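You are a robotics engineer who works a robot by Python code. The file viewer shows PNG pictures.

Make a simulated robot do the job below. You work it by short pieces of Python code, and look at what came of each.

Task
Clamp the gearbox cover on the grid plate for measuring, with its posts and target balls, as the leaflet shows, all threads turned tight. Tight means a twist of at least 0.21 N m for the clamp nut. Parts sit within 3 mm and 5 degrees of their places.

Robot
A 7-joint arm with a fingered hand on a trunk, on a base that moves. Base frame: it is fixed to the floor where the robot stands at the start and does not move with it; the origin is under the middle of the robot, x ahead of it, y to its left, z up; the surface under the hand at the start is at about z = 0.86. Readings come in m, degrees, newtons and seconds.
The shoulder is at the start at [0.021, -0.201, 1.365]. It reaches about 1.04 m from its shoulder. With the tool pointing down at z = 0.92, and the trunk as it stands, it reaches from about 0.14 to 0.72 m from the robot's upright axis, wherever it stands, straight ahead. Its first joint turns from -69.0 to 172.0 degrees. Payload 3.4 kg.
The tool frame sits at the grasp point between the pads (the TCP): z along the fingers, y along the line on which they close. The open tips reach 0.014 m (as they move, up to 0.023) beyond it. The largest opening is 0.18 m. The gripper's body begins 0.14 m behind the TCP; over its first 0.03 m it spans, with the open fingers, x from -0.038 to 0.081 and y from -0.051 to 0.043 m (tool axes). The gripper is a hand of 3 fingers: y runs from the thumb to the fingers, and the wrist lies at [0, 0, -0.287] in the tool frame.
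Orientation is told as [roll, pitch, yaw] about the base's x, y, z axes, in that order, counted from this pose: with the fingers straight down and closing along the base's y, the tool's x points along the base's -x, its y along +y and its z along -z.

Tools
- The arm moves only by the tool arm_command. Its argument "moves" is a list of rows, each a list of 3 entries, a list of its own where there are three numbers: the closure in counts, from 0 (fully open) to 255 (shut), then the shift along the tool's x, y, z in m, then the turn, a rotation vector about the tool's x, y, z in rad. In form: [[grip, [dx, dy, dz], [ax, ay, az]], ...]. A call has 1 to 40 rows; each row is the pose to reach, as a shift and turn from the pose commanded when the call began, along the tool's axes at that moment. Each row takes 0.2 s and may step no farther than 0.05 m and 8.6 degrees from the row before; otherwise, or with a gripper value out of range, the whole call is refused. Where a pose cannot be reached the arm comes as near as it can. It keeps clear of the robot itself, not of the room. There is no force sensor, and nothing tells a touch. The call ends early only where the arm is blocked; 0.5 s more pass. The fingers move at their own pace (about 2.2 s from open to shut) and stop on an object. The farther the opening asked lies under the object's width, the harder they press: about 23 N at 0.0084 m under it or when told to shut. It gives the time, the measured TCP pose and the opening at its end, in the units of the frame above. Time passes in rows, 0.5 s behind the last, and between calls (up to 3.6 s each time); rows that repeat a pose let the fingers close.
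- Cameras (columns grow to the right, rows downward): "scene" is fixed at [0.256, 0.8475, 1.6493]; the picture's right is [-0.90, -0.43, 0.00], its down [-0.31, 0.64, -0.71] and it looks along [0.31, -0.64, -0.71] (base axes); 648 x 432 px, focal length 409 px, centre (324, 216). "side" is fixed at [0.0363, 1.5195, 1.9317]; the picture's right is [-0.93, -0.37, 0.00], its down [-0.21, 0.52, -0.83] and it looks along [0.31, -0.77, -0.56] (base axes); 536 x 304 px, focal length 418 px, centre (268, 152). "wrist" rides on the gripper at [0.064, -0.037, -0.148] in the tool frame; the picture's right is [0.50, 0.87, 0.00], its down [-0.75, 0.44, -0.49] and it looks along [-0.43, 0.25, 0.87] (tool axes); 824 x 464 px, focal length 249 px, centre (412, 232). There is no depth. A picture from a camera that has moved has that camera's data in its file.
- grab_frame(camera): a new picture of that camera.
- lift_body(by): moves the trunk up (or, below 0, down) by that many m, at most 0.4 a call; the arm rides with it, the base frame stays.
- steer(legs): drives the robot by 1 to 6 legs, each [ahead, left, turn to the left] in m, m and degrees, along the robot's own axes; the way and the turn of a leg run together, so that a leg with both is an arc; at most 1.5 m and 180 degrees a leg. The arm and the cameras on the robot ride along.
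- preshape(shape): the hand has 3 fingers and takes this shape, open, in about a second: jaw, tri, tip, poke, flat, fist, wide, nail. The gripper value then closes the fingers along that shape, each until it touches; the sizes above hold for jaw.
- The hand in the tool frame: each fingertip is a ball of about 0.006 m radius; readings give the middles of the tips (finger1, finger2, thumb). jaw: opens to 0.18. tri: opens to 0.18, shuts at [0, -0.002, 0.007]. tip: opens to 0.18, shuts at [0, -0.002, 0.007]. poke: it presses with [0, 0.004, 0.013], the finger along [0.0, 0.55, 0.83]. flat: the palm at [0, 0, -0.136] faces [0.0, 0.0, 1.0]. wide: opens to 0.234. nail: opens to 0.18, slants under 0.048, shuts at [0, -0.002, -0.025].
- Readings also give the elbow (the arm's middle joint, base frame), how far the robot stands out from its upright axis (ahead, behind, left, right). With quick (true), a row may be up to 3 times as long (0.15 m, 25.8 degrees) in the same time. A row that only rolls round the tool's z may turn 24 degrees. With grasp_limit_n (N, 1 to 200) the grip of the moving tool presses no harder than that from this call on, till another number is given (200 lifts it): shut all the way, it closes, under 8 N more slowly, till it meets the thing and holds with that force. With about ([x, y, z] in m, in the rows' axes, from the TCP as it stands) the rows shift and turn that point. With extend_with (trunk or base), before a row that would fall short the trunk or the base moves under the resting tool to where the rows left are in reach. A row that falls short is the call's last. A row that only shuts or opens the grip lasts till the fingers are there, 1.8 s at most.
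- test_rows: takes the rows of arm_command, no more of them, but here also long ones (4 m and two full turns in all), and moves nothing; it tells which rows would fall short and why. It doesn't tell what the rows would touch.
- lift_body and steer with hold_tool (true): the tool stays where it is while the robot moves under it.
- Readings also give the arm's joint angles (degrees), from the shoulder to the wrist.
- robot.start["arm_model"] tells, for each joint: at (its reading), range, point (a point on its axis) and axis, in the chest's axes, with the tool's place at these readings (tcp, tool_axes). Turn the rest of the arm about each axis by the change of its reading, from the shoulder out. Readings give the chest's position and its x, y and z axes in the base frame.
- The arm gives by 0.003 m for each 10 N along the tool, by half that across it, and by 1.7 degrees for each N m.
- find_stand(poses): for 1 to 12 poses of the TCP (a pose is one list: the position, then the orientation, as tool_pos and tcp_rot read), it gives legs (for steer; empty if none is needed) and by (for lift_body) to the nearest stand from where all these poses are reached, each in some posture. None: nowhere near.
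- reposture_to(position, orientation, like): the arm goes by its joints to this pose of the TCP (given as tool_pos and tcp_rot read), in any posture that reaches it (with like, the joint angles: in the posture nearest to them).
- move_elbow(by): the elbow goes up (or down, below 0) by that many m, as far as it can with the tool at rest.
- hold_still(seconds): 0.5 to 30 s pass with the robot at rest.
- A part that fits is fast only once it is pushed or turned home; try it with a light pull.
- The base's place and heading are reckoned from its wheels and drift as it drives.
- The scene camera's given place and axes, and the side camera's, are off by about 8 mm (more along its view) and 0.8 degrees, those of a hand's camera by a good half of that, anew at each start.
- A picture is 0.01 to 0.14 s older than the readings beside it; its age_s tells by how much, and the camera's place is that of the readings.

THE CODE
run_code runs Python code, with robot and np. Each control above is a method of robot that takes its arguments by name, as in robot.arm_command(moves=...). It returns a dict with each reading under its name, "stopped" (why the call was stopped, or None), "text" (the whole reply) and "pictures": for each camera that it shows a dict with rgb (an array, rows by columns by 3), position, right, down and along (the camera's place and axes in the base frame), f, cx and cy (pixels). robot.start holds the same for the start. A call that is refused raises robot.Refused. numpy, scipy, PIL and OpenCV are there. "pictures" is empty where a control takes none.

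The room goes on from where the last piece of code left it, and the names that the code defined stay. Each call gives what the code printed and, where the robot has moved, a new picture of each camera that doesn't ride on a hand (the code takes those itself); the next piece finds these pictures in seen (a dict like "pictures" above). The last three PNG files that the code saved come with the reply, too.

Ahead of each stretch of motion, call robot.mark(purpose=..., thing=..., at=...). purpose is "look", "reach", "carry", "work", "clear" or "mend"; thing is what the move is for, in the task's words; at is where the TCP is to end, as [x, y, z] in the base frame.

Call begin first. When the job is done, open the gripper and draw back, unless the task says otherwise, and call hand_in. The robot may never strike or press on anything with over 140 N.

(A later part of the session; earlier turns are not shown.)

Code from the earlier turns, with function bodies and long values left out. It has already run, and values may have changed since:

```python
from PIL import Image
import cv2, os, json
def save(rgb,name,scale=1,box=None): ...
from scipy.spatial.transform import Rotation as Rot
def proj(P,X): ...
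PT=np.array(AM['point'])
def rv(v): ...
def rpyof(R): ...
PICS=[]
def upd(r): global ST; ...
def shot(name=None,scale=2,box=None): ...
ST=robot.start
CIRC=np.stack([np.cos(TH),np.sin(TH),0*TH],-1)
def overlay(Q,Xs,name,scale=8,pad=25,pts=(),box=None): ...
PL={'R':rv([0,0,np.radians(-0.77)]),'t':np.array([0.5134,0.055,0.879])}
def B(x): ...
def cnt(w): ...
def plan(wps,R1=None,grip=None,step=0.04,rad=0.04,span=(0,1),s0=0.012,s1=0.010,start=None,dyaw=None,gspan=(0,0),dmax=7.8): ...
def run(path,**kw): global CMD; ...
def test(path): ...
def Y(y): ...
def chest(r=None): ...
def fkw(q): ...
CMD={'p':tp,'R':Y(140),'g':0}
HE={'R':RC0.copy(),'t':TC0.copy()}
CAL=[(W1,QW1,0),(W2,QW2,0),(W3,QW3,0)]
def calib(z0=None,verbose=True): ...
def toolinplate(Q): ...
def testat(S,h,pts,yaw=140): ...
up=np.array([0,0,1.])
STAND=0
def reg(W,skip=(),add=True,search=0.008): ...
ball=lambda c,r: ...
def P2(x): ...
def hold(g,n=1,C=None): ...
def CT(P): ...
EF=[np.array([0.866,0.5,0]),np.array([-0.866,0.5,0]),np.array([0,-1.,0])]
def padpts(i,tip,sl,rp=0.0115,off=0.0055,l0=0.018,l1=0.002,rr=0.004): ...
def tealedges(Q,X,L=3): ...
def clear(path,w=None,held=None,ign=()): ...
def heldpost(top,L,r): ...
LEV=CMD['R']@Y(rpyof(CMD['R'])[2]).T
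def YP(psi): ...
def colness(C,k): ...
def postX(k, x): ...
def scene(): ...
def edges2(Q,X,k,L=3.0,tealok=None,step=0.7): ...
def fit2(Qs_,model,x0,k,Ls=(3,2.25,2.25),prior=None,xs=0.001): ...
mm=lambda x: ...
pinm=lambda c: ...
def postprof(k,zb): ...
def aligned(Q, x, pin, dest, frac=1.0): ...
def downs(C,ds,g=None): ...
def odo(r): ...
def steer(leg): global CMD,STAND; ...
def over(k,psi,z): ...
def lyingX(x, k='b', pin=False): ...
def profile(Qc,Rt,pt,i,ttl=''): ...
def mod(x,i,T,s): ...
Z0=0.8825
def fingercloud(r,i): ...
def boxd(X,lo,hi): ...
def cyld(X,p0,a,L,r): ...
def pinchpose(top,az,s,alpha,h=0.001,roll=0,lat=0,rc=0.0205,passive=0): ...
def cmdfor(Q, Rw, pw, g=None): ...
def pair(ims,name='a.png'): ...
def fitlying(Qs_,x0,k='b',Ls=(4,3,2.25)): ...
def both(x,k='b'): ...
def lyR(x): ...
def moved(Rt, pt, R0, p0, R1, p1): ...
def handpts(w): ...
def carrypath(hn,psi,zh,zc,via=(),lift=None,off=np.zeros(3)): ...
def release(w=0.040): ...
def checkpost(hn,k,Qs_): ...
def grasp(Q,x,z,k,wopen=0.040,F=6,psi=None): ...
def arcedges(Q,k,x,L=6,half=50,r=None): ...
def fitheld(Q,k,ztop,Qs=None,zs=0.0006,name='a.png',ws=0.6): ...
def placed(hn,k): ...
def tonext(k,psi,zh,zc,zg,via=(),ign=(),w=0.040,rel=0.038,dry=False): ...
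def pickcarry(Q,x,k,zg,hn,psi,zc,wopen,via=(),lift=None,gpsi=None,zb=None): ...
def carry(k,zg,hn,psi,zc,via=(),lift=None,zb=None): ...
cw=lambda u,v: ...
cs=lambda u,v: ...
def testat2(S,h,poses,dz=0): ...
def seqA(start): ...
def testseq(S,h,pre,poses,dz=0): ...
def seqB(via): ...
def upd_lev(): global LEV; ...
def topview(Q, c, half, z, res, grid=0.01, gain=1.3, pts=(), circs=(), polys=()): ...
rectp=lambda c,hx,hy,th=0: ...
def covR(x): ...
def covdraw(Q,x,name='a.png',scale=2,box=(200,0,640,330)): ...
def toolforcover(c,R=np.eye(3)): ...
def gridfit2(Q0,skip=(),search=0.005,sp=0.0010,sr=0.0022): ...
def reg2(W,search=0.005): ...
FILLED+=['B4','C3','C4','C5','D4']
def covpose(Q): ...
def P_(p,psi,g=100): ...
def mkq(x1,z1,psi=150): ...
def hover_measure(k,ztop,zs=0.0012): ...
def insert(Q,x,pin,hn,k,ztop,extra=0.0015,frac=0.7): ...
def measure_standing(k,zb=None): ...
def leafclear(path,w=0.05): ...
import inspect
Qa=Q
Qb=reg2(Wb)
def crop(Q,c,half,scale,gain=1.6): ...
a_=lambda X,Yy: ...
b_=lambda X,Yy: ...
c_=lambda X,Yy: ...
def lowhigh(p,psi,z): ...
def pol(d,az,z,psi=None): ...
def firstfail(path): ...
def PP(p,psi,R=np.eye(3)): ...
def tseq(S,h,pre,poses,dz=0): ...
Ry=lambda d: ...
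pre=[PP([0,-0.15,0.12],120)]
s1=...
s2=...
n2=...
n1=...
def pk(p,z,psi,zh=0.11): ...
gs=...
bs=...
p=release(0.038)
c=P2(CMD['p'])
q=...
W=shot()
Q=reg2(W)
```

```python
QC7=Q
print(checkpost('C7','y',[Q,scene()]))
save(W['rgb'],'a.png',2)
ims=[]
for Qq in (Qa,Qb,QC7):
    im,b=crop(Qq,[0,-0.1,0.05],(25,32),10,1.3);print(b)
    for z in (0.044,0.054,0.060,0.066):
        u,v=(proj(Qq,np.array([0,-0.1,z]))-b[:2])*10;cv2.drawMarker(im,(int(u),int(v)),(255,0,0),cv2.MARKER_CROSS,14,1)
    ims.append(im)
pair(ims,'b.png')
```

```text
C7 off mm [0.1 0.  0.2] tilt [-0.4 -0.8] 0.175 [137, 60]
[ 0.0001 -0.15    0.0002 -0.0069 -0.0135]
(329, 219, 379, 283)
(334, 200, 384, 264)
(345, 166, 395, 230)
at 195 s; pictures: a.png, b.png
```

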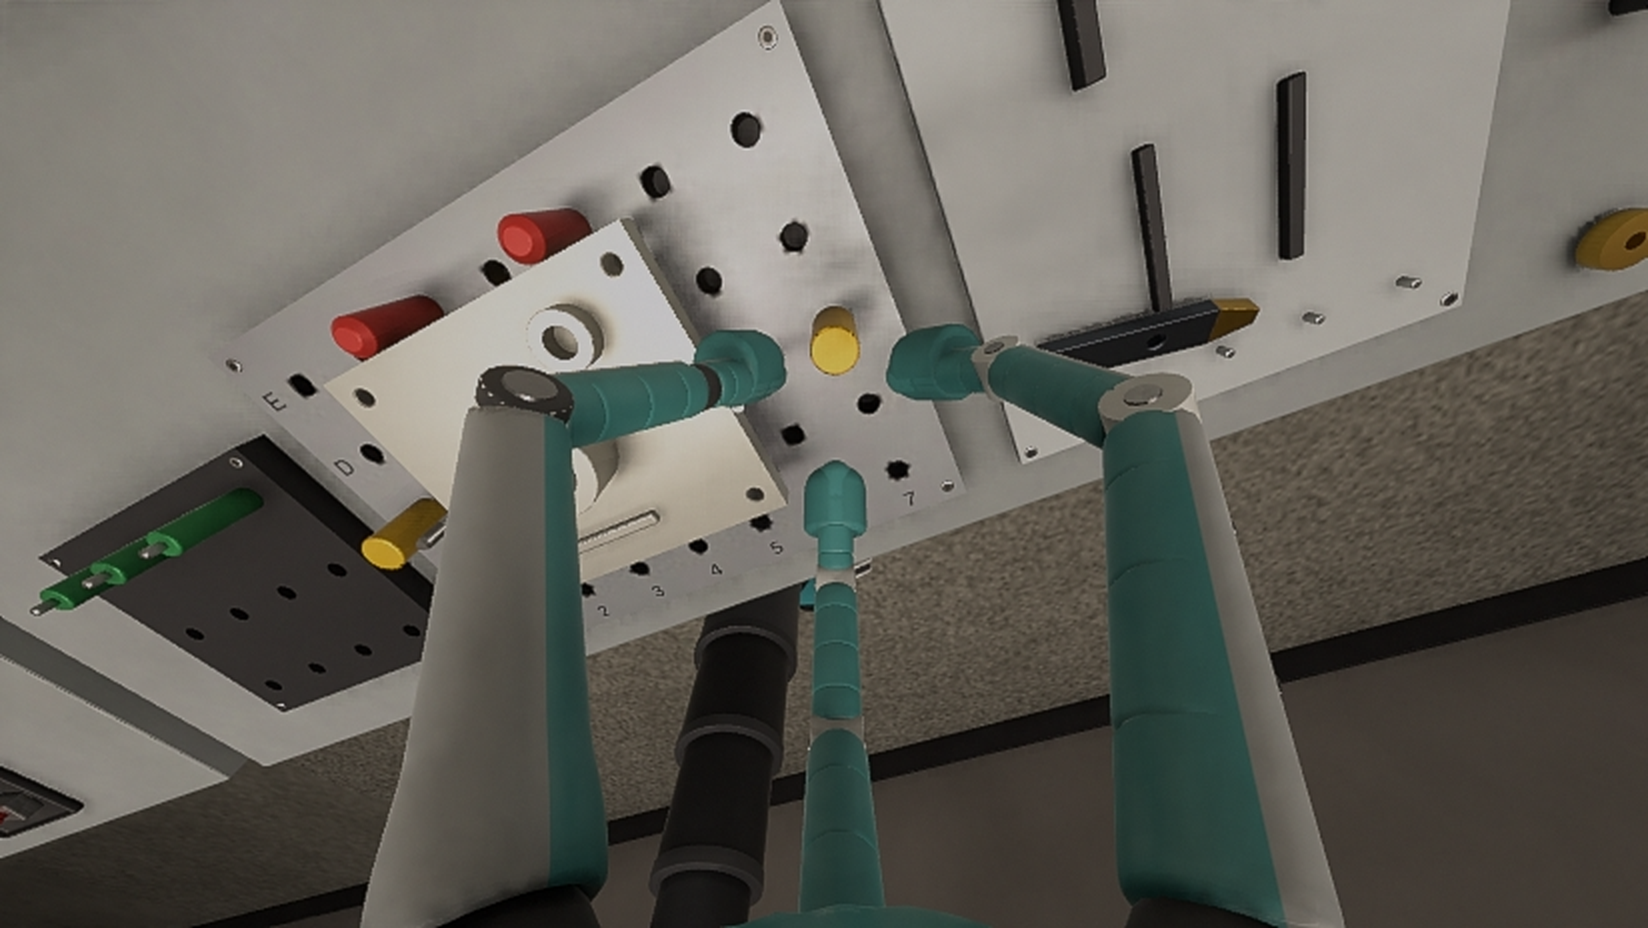

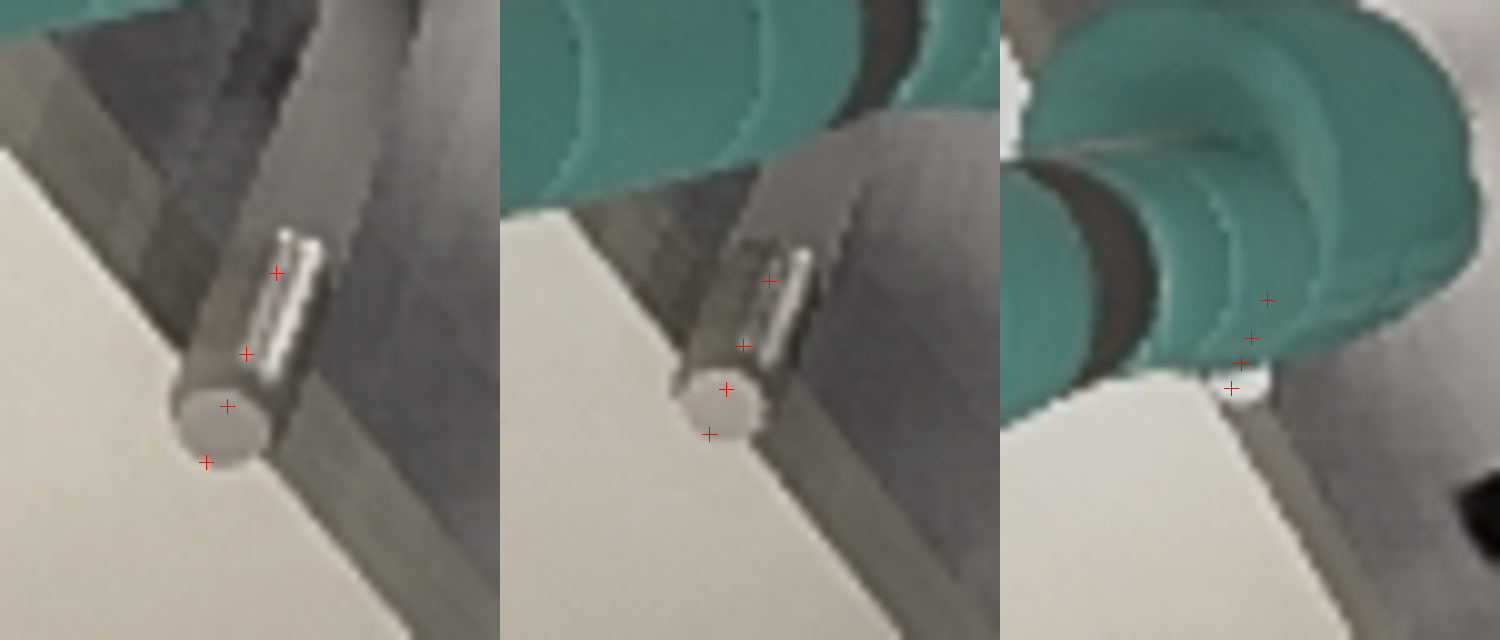

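```python
def legto(S,h):
    bx,by,bh=ST['robot x, y, heading'];Rb,tb=chest();Sn=Rb@PT[1]+tb
    r2=lambda a:np.array([[np.cos(a),-np.sin(a)],[np.sin(a),np.cos(a)]])
    off=r2(-np.radians(bh))@(Sn[:2]-[bx,by]);nb=np.array(S)-r2(np.radians(h))@off;th=np.radians(h-bh)
    d=r2(-np.radians(bh)-th/2)@(nb-[bx,by])/np.sinc(th/2/np.pi)
    return [float(d[0]),float(d[1]),float(h-bh)]
leg=legto((0.16,-0.09),57);print(leg)
robot.mark(purpose='reach',thing='clamp strap',at=[float(a) for a in B([-0.077,-0.28,0.0])])
r=upd(robot.steer(legs=[leg],hold_tool=True));STAND+=1
print(r['text'])
W=shot('a.png',2)
```

```text
[-0.27199699512781705, -0.08167900455114536, -9.900000000000006]
t 201.8 pos [0.5227, -0.0867, 1.0065] rot [0.3, 0.1, 124.6] w 0.0402 q [-19.4, 147.3, -60.7, 137.4, 24.4, 5.4, -67.7] stopped None
time: 201.8
tool_pos: [0.5227, -0.0867, 1.0065]
tcp_rot: [0.3, 0.1, 124.6]
grip_width: 0.0402
shape: jaw
fingertips: [[0.0234, 0.0129, 0.0071], [-0.0229, 0.0135, 0.0066], [-0.0004, -0.026, 0.007]]
joint angles: [-19.4, 147.3, -60.7, 137.4, 24.4, 5.4, -67.7]
elbow: [0.4177, -0.1112, 1.649]
trunk travel left (down, up): [-0.468, 0.075]
robot x, y, heading: [-0.0177, 0.0066, 56.8]
stands out: [0.292, 0.286, 0.265, 0.602]
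chest position: [-0.0096, 0.0038, 1.3623]
chest axes: [[0.5459, 0.8378, -0.004], [-0.8378, 0.5459, 0.0054], [0.0068, 0.0004, 1.0]]
at 202 s; pictures: scene, side, a.png
```

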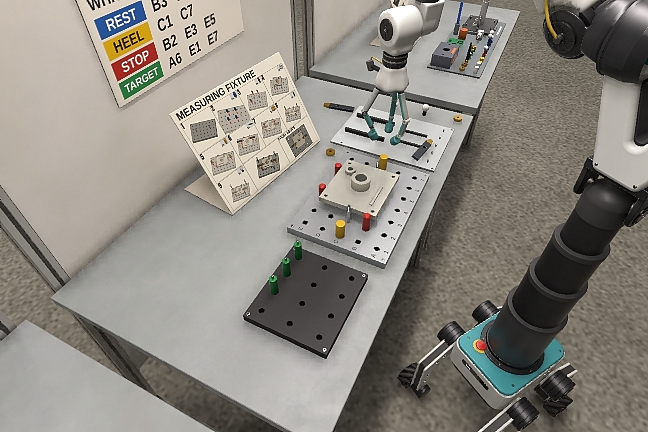

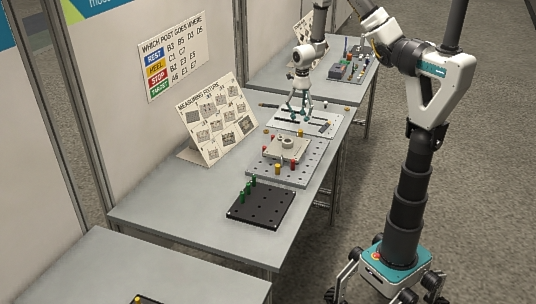

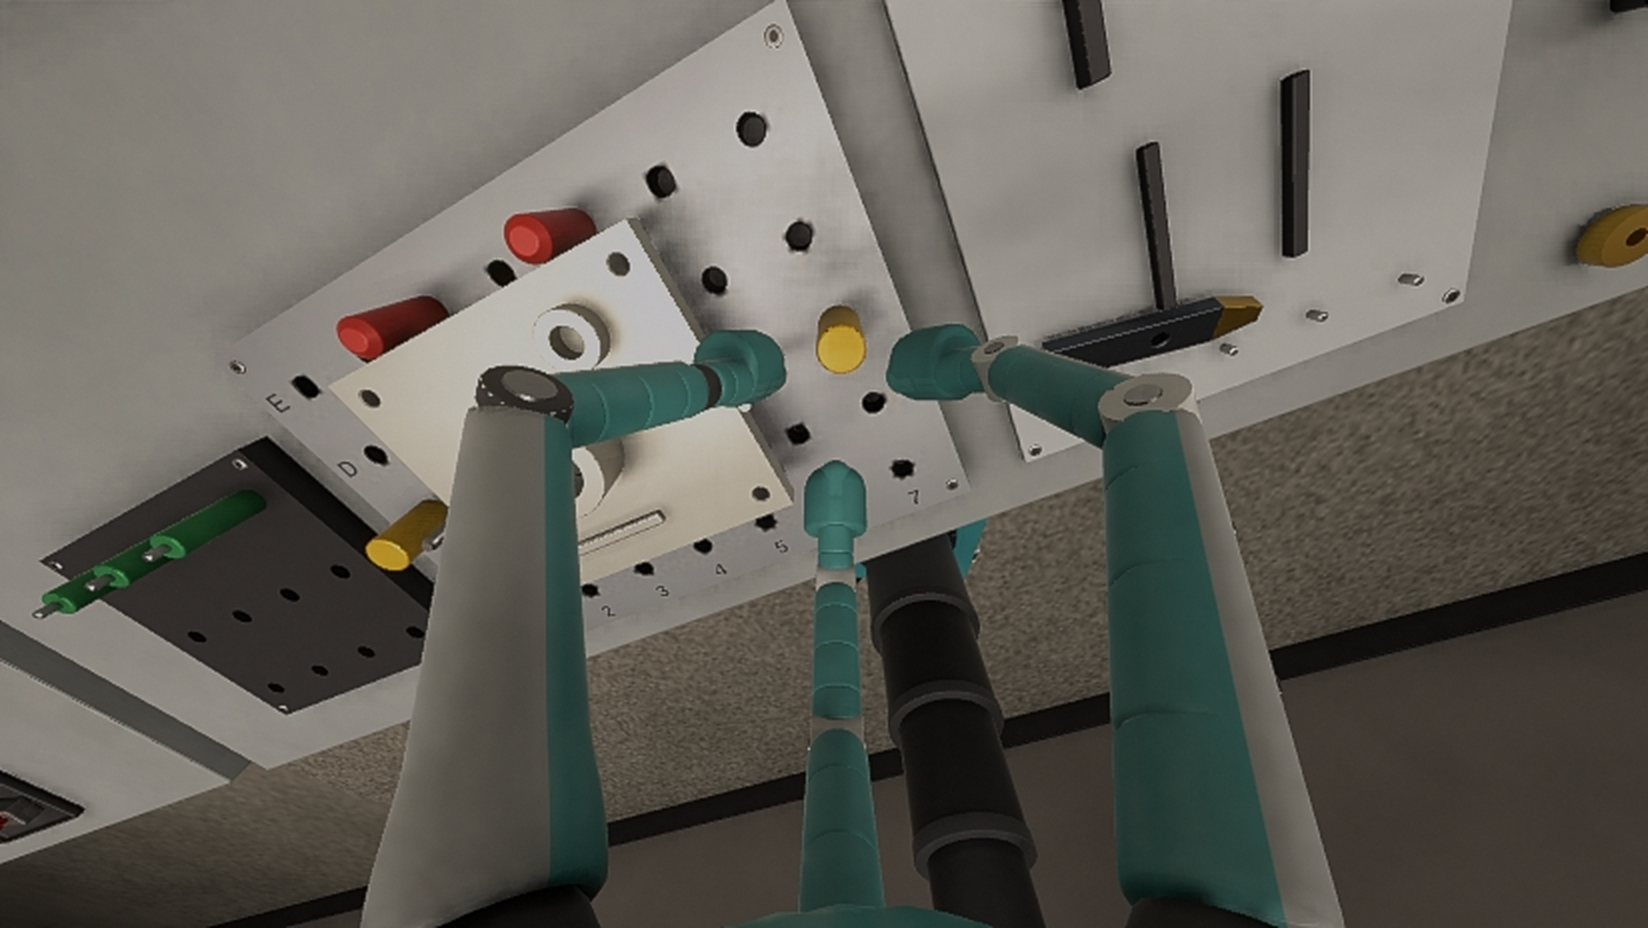

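```python
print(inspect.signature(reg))
Q=reg(W,skip=FILLED,search=0.015)
calib(z0=Z0);upd_lev();print(np.degrees(Rot.from_matrix(LEV).as_rotvec()))
Q=reg2(W)
r=upd(robot.preshape(shape='nail'));print(r['text'])
CMD['g']=0
W=shot('a.png',2)
```

```text
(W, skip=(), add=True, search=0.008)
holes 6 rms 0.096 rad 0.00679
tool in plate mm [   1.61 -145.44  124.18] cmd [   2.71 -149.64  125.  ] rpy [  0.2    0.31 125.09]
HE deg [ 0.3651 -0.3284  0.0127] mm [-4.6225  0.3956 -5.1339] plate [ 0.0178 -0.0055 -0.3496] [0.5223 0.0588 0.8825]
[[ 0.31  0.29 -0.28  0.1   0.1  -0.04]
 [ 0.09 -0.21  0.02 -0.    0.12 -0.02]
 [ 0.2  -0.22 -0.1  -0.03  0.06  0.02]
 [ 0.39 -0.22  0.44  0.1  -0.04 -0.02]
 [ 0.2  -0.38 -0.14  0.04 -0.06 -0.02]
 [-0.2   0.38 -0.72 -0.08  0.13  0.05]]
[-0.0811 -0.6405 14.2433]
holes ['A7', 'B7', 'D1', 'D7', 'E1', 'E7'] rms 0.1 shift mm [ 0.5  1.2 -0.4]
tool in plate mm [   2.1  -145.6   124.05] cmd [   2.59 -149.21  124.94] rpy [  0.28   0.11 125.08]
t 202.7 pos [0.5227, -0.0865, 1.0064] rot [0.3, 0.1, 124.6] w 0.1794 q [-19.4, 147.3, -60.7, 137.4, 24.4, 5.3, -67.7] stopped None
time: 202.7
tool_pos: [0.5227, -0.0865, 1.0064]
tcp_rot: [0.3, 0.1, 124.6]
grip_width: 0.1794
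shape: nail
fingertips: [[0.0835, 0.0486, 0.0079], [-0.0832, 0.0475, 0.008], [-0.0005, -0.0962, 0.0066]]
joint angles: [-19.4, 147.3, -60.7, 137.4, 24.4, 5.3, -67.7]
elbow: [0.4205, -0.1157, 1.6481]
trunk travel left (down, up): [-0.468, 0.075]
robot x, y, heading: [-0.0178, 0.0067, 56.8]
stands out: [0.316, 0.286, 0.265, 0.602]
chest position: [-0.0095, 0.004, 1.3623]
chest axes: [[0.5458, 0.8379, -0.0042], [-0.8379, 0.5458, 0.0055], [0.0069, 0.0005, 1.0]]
at 203 s; pictures: scene, side, a.png
```

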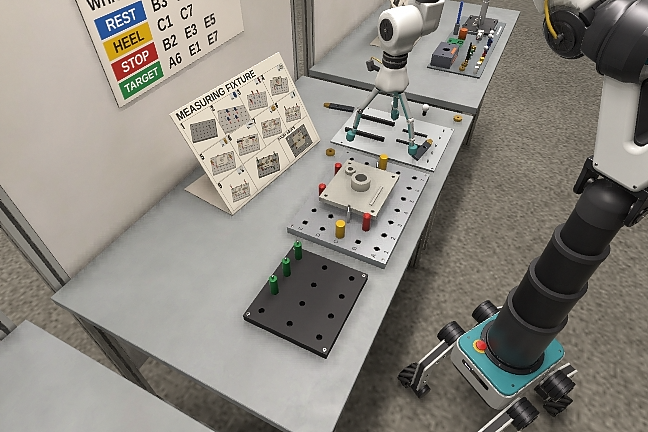

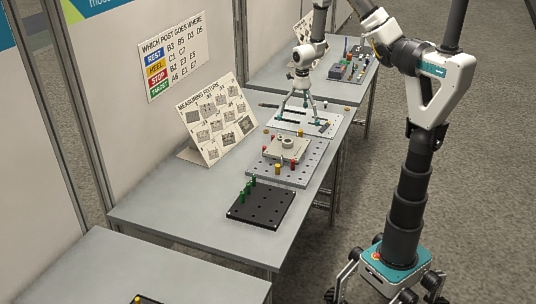

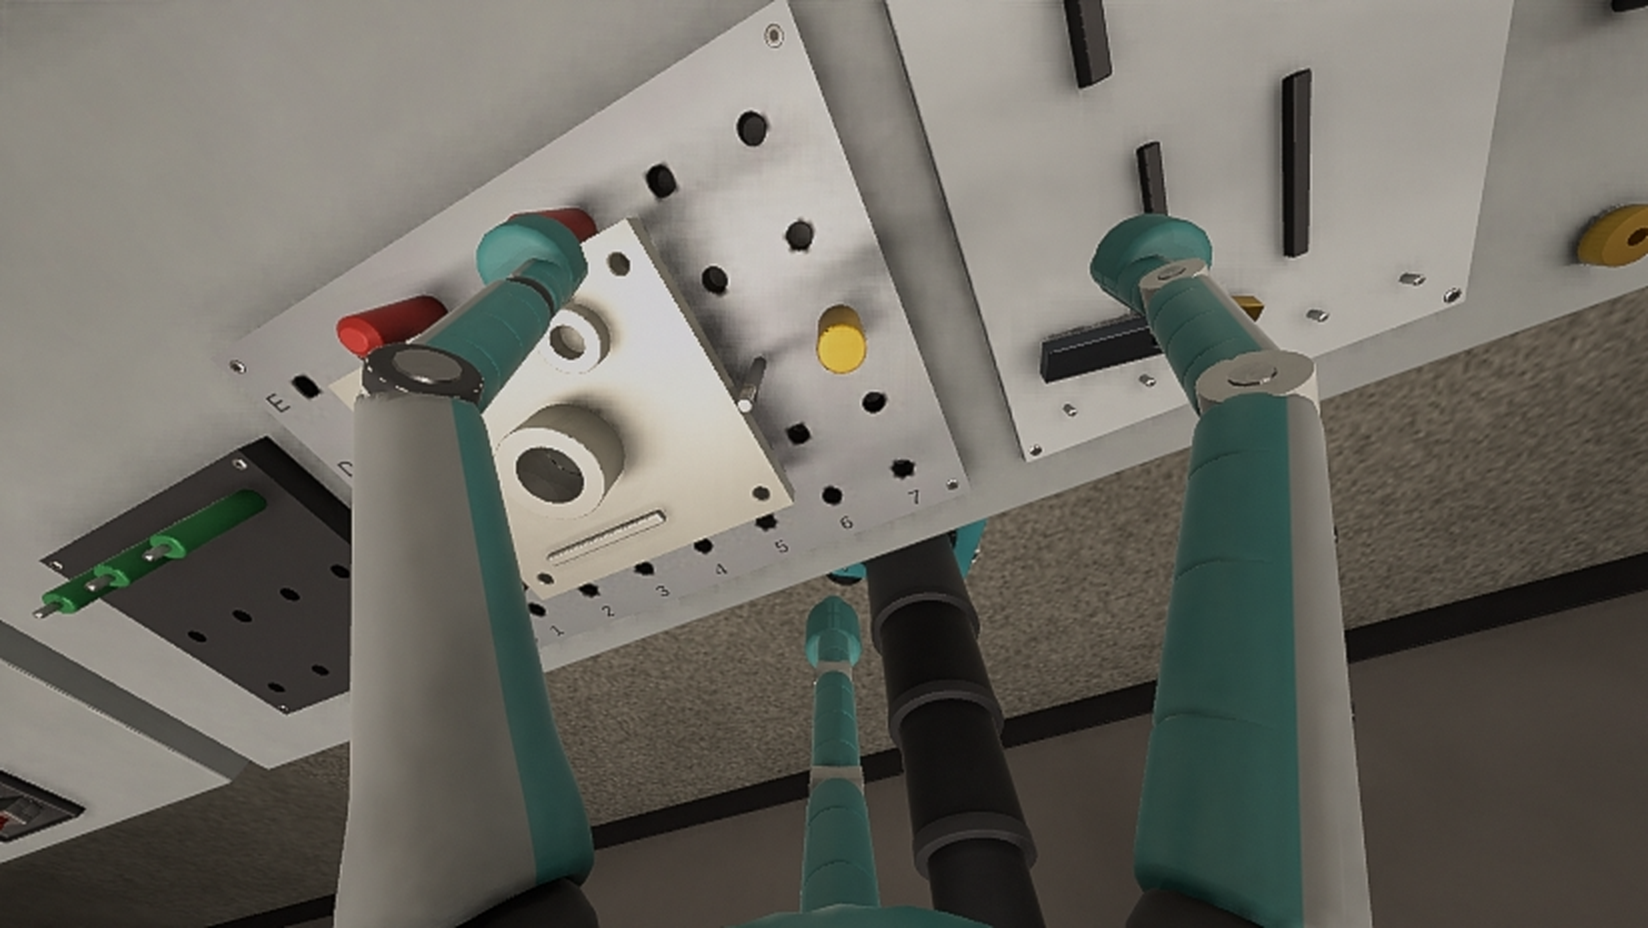

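```python
Q=reg(W,skip=FILLED,search=0.010);print(Q['N'])
calib(z0=Z0);upd_lev();print(np.degrees(Rot.from_matrix(LEV).as_rotvec()),[(c[0].get('id'),c[2]) for c in CAL][-2:])
Q=reg2(W);QOpen=Q
print(CMD['p'],ST['tool_pos'])
```

```text
holes 6 rms 0.103 rad 0.00677
tool in plate mm [   1.28 -144.97  124.29] cmd [   2.59 -149.21  124.94] rpy [  0.12   0.43 125.09]
['A6', 'A7', 'B7', 'D7', 'E1', 'E7']
HE deg [ 0.3651 -0.3284  0.0127] mm [-4.6225  0.3956 -5.1339] plate [ 0.0178 -0.0055 -0.3496] [0.5223 0.0588 0.8825]
[[ 0.31  0.29 -0.28  0.1   0.1  -0.04]
 [ 0.09 -0.21  0.02 -0.    0.12 -0.02]
 [ 0.2  -0.22 -0.1  -0.03  0.06  0.02]
 [ 0.39 -0.22  0.44  0.1  -0.04 -0.02]
 [ 0.2  -0.38 -0.14  0.04 -0.06 -0.02]
 [-0.2   0.38 -0.72 -0.08  0.13  0.05]]
[-0.0811 -0.6405 14.2433] [(48, 2), (49, 2)]
holes ['A6', 'A7', 'B7', 'D7', 'E1', 'E7'] rms 0.12 shift mm [ 0.4  1.2 -0.4]
tool in plate mm [   2.   -145.35  123.88] cmd [   2.59 -149.21  124.94] rpy [  0.27   0.1  125.1 ]
[ 0.5239 -0.0905  1.0074] [0.5227, -0.0865, 1.0064]
at 203 s; pictures: none, as the robot has not moved
```

```python
Q=reg(W,skip=FILLED,search=0.010,add=False);CAL.append((W,Q,STAND))
calib(z0=Z0,verbose=False);print(PL['t'],rpyof(PL['R']@Y(0)))
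CMD['p']=np.array(ST['tool_pos'])+[0.001,-0.001,0.0015]
Q=reg2(W);Rt,pt=toolinplate(Q);LEV=CMD['R']@(PL['R']@Rt).T;print(np.degrees(Rot.from_matrix(LEV).as_rotvec()))
p=plan([B([-0.05,-0.24,0.115]),B([-0.072,-0.278,0.05])],LEV@YP(141.4),cnt(0.036),span=(0,0.8),gspan=(0,0.01),step=0.025,s0=0.01)
print(len(p),clear(p,None),test(p))
```

```text
holes 6 rms 0.103 rad 0.00677
tool in plate mm [   1.28 -144.97  124.29] cmd [   2.59 -149.21  124.94] rpy [  0.12   0.43 125.09]
[0.5229 0.0573 0.8825] [ 0.0267 -0.0046 -0.4643]
holes ['A6', 'A7', 'B7', 'D7', 'E1', 'E7'] rms 0.12 shift mm [ 0.7 -0.3 -0.4]
tool in plate mm [   1.94 -145.29  123.94] cmd [   2.03 -144.69  125.47] rpy [  0.27   0.13 125.1 ]
[ 0.2123 -0.608   0.2573]
clearance mm {'C6': 59, 'C7': 59, 'E5': 62, 'small': 63}
9 0.058621192824812624 every row is in reach
fingertips at the last pose, as now bent (base frame): [[0.48, -0.311, 0.924], [0.351, -0.206, 0.924], [0.507, -0.147, 0.925]]
at 203 s; pictures: scene, side
```

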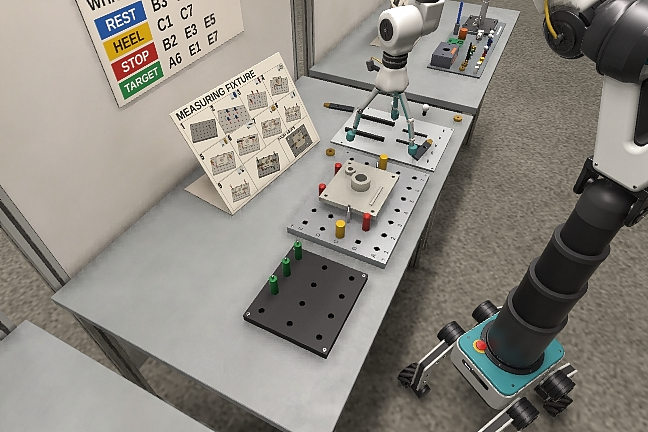

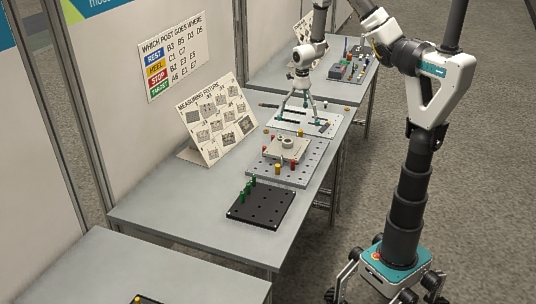

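```python
r=run(p);print(r['fingertips'])
W=shot('a.png',2);Q=reg2(W)
S_=scene();im,b=crop(S_,toolinplate(Q)[1]+[0,0,0.04],(50,45),10,1.2);save(im,'b.png')
```

```text
t 205.7 pos [0.4464, -0.2213, 0.9313] rot [-0.2, -0.1, 140.8] w 0.0355 q [6.0, 129.0, -97.3, 137.0, -0.9, -8.5, -87.7] stopped None
  rows 9 read-cmd mm [-2.2 -1.1 -1.1] deg [-0.02  0.56 -0.39]
[[0.0211, 0.0111, -0.0253], [-0.0211, 0.012, -0.0251], [-0.0006, -0.0232, -0.0241]]
holes ['A2', 'A3', 'A6', 'D6', 'D7'] rms 0.1 shift mm [-0.6 -0.9 -0. ]
tool in plate mm [ -74.52 -279.68   49.11] cmd [ -72. -278.   50.] rpy [ -0.11  -0.12 141.34]
at 206 s; pictures: scene, side, a.png, b.png
```

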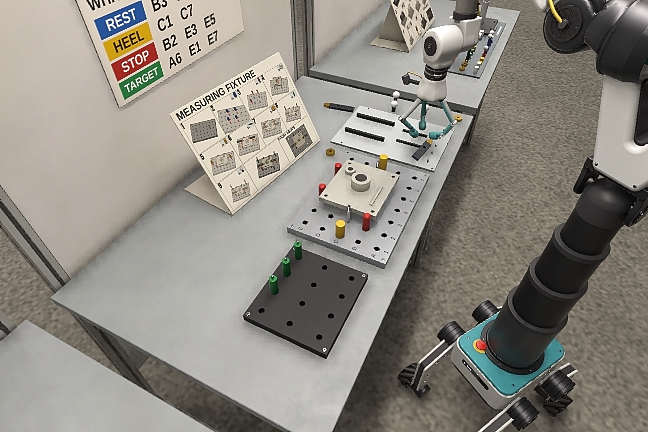

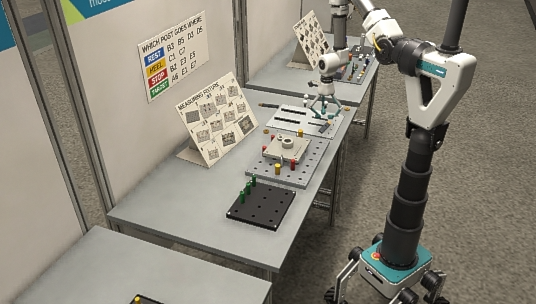

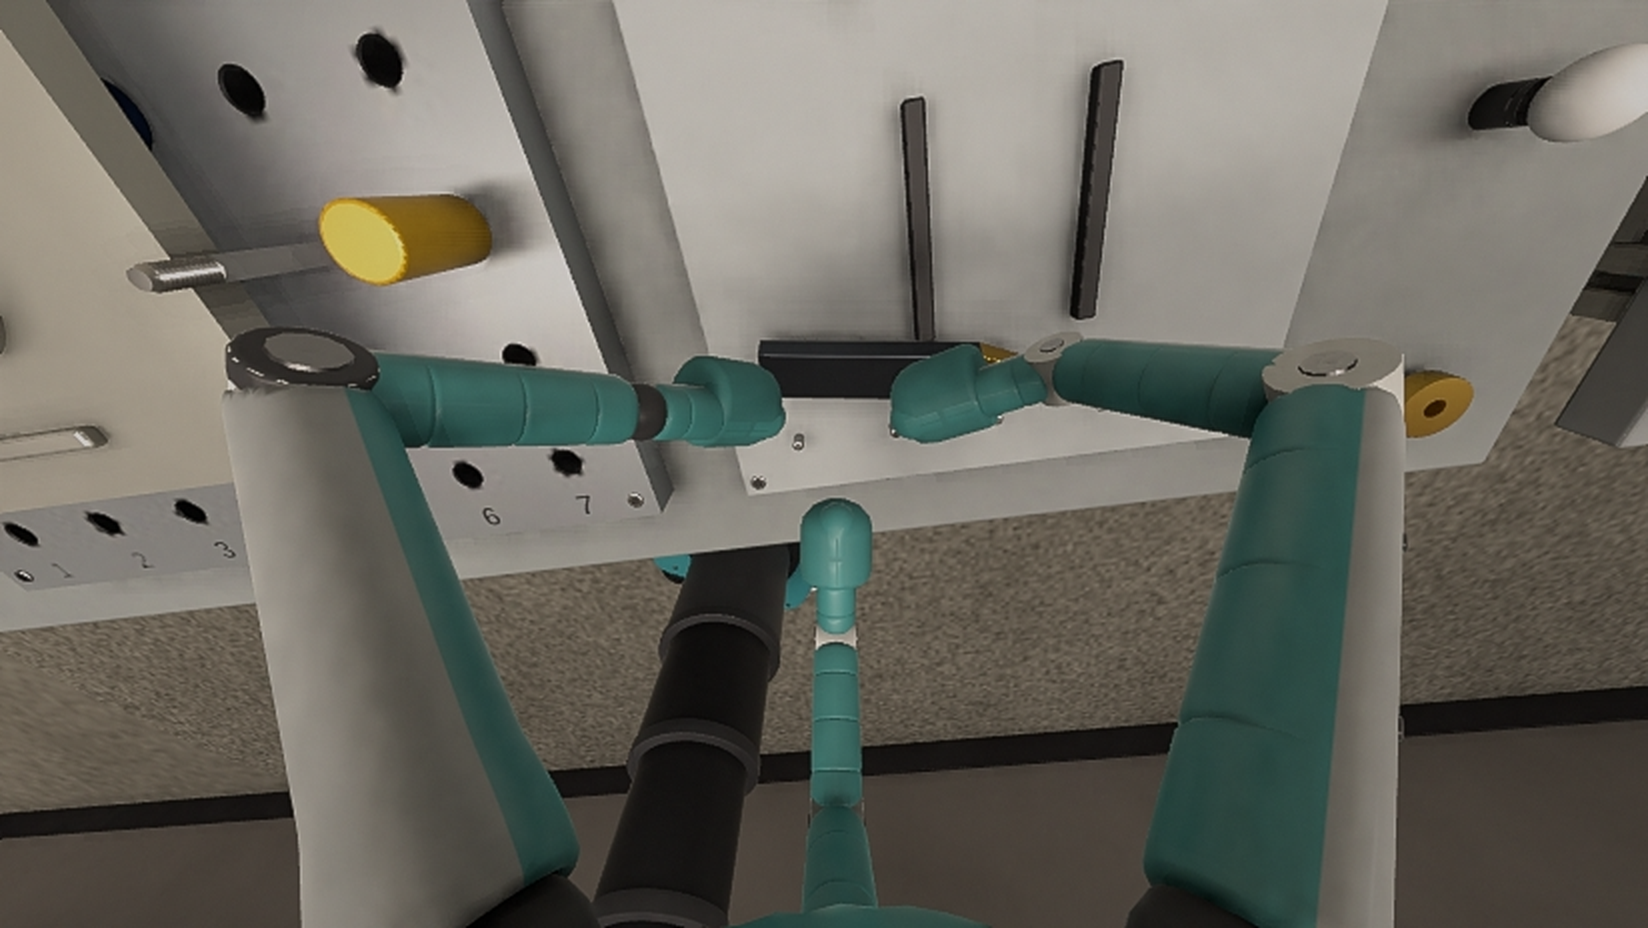

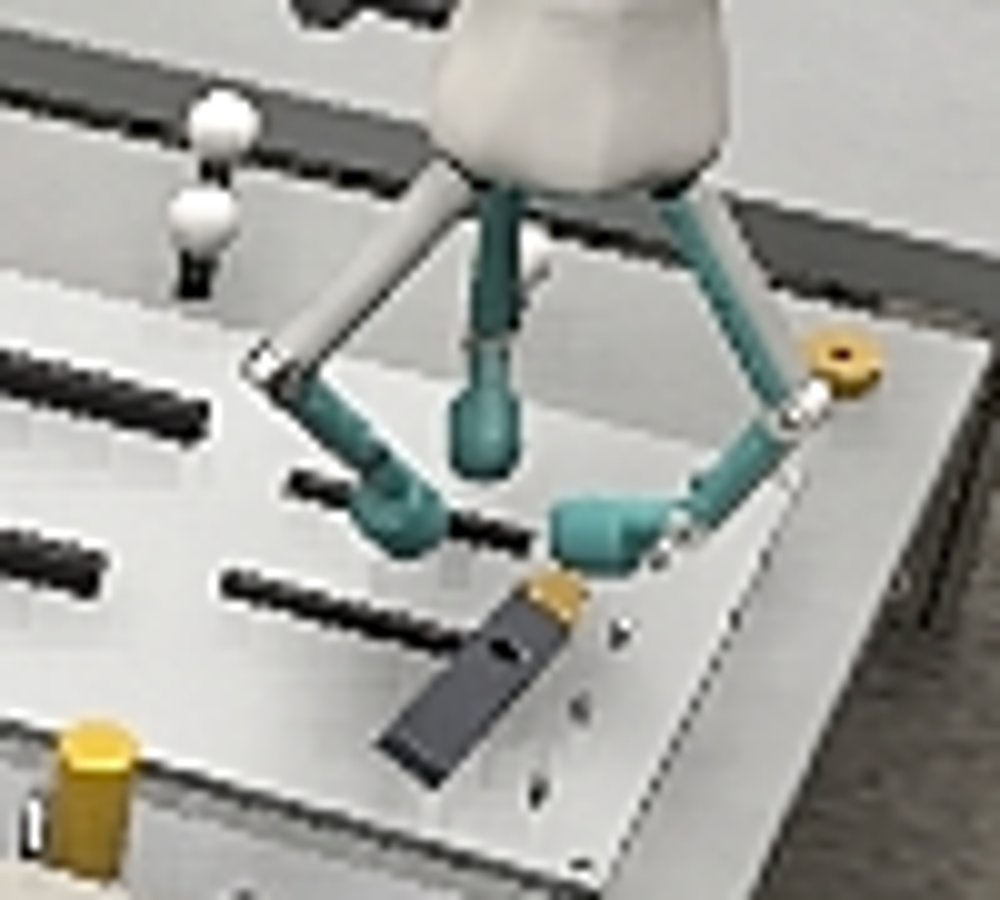

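```python
QN=Q;SN_=S_;TN=np.array(ST['fingertips']);Rt,pt=toolinplate(Q);RN,pN=Rt,pt
def padw(i,sl,T=None,R=None,p=None):
    T=TN if T is None else T;R=RN if R is None else R;p=pN if p is None else p
    return p+padpts(i,T[i],np.radians(sl),0.0117,0.0057,0.0187,0.003,rr=0.005)@R.T
def ballw(i,T=None,R=None,p=None):
    T=TN if T is None else T;R=RN if R is None else R;p=pN if p is None else p
    return p+ball(T[i],0.006)@R.T
ims=[];ims2=[]
for sl in (60,75,90):
    Xs=[padw(i,sl) for i in range(3)]+[ballw(i) for i in range(3)]
    ims.append(overlay(Q,Xs,None,3,box=(315,160,535,325)));ims2.append(overlay(S_,Xs,None,12,box=(405,112,450,145)))
pair(ims,'a.png');pair(ims2,'b.png')
im,b=crop(Q,pt+Rt@[0,0,-0.025],(105,70),8,1.6);save(im,'c.png');print(b)
```

```text
(312, 157, 522, 297)
at 206 s; pictures: a.png, b.png, c.png
```

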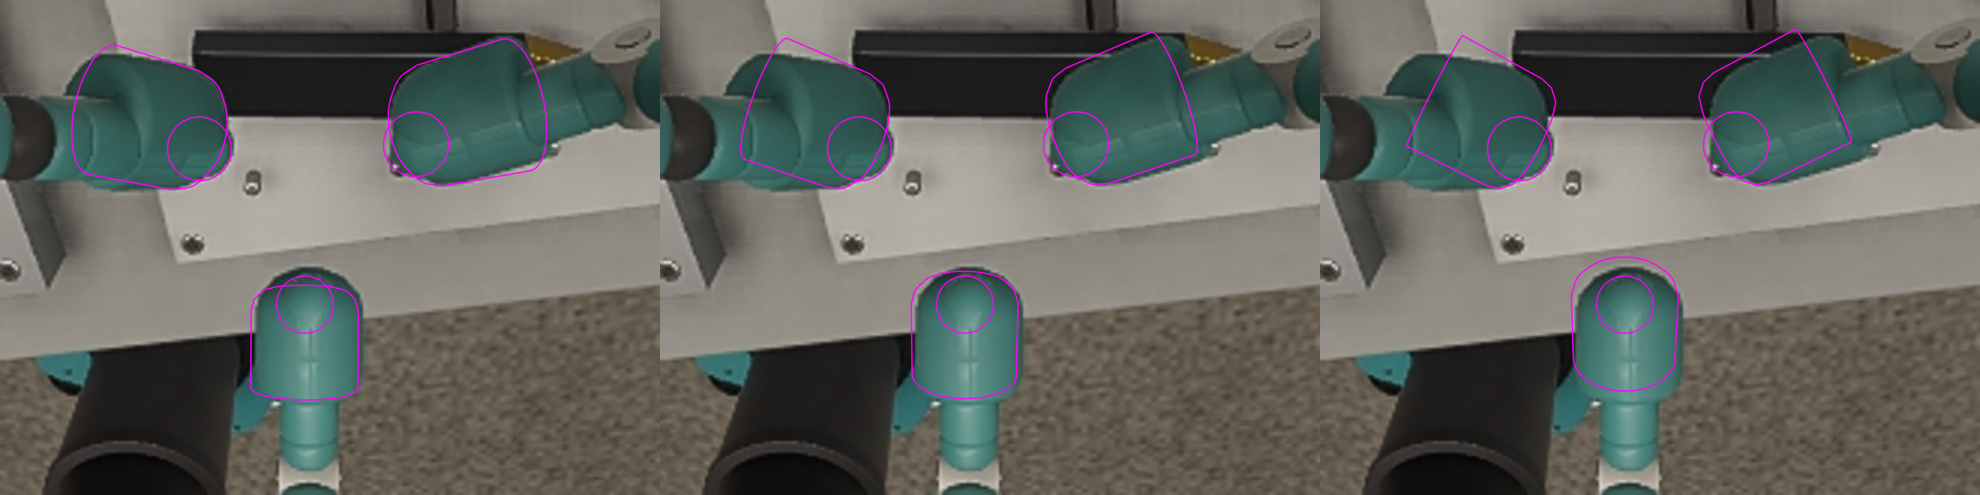

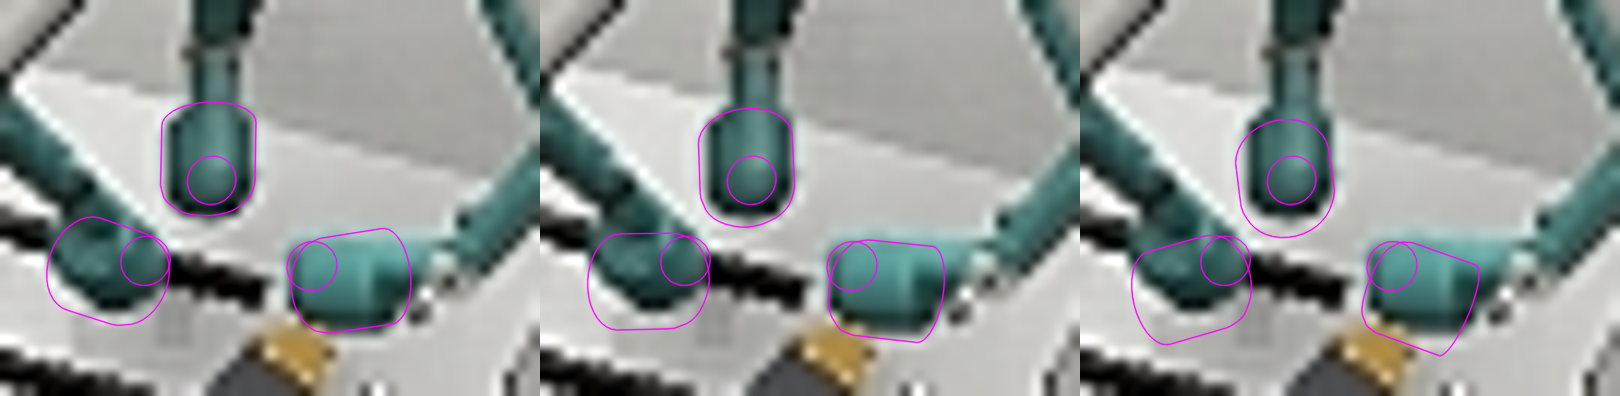

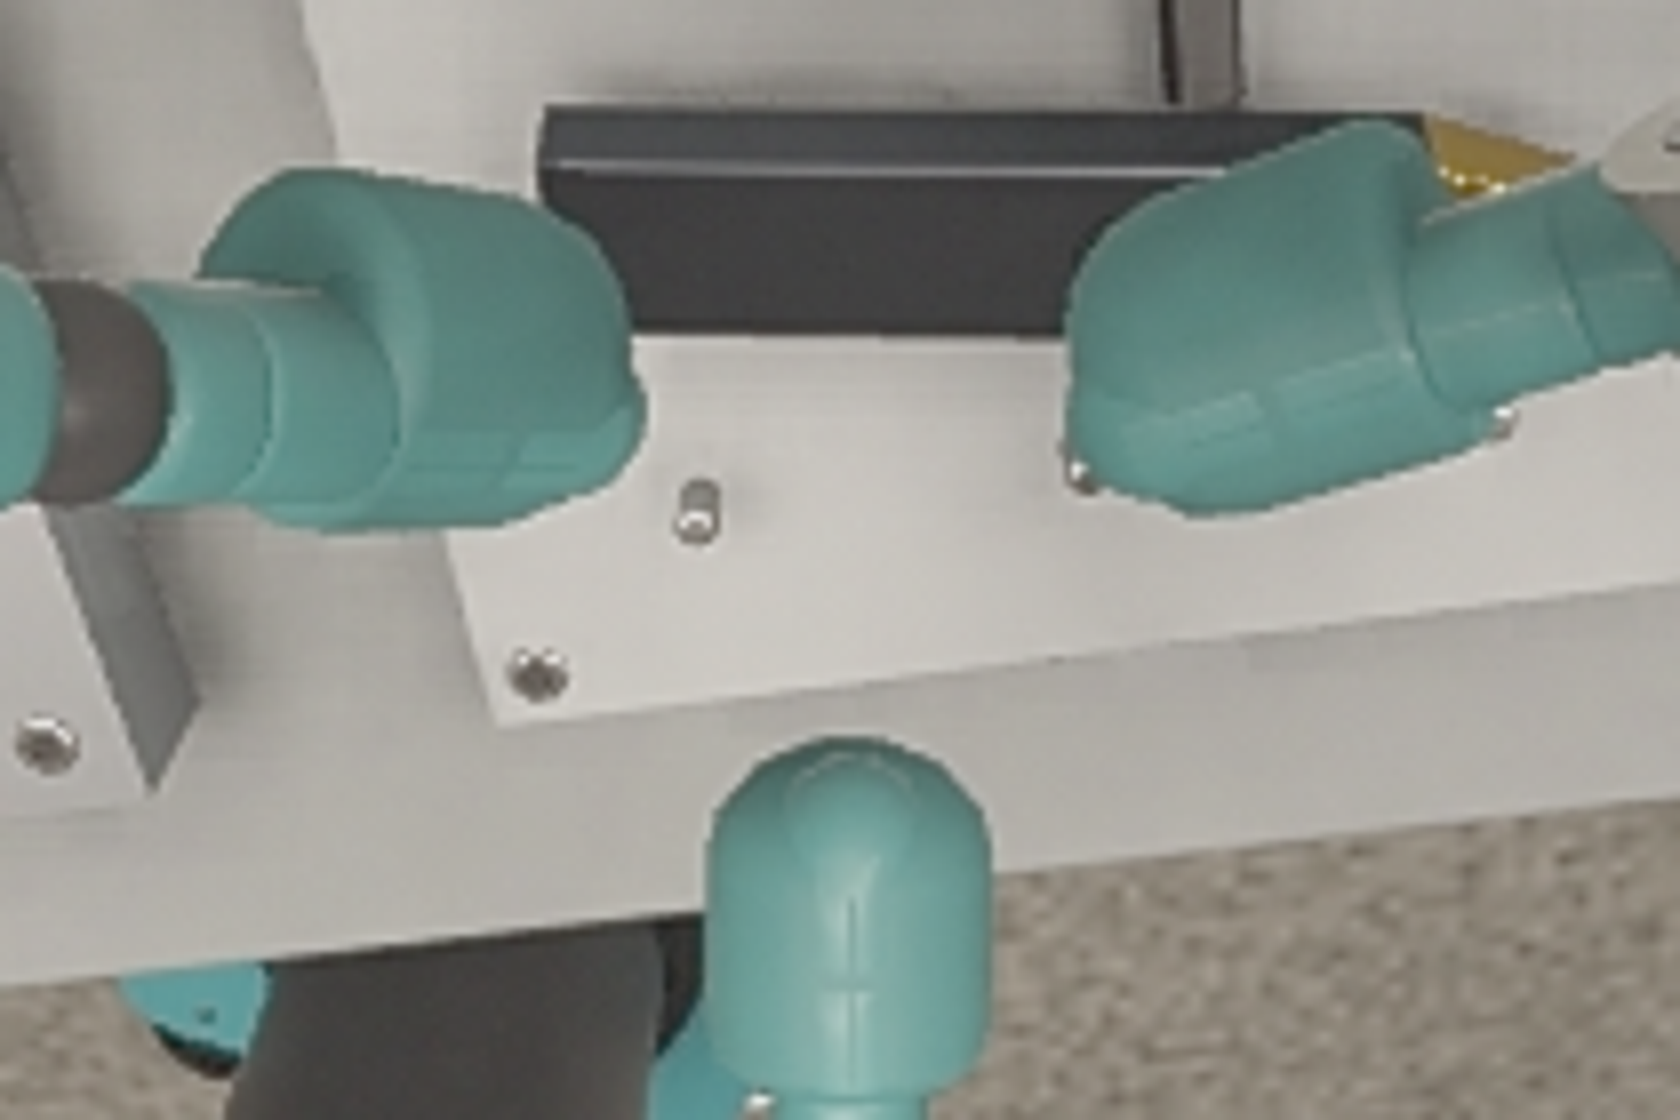

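```python
def dome(i,tip,sl,R,off,l,a,l0=0.018):
    e=EF[i];n=np.cross([0,0,1],e);d=-e*np.sin(sl)+up*np.cos(sl);o=e*np.cos(sl)+up*np.sin(sl)
    prof=[(-l0,R)]+[(-l+a*np.sin(t),R*np.cos(t)) for t in np.linspace(0,1.5,10)]
    return np.vstack([tip+o*off+d*ll+r*(CIRC[::2,:1]*o+CIRC[::2,1:2]*n) for ll,r in prof])
def toolcam(W):
    return {'position':HE['t'],'right':HE['R'][:,0],'down':HE['R'][:,1],'along':HE['R'][:,2],'f':W['f'],'cx':W['cx'],'cy':W['cy'],'rgb':W['rgb']}
def tealness(rgb):
    c=rgb.astype(float);return (c[...,1]-c[...,0])/(c.sum(-1)+10)
from skimage import measure as _m
```

```text
Traceback (most recent call last):
  File "code118", line 9, in <module>
    from skimage import measure as _m
ModuleNotFoundError: No module named 'skimage'
at 206 s; pictures: none, as the robot has not moved
```

```python
WJ=PICS[QC7['id']] if 'id' in QC7 else None
print(QC7.keys(),QC7.get('tips'))
ims=[]
for Wq in (QC7,QN):
    im=np.clip(255*(Wq['rgb']/255.)**(1/1.6),0,255).astype(np.uint8)
    ims.append(np.array(Image.fromarray(im).crop((335,150,505,305)).resize((170*5,155*5),Image.BICUBIC)))
pair(ims,'a.png')
```

```text
dict_keys(['position', 'right', 'down', 'along', 'f', 'cx', 'cy', 'age_s', 'rgb', 'tp', 'tr', 'base', 'tips', 'id', 'N']) [[0.0234, 0.0129, 0.0071], [-0.0229, 0.0135, 0.0066], [-0.0004, -0.026, 0.007]]
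at 206 s; pictures: a.png
```

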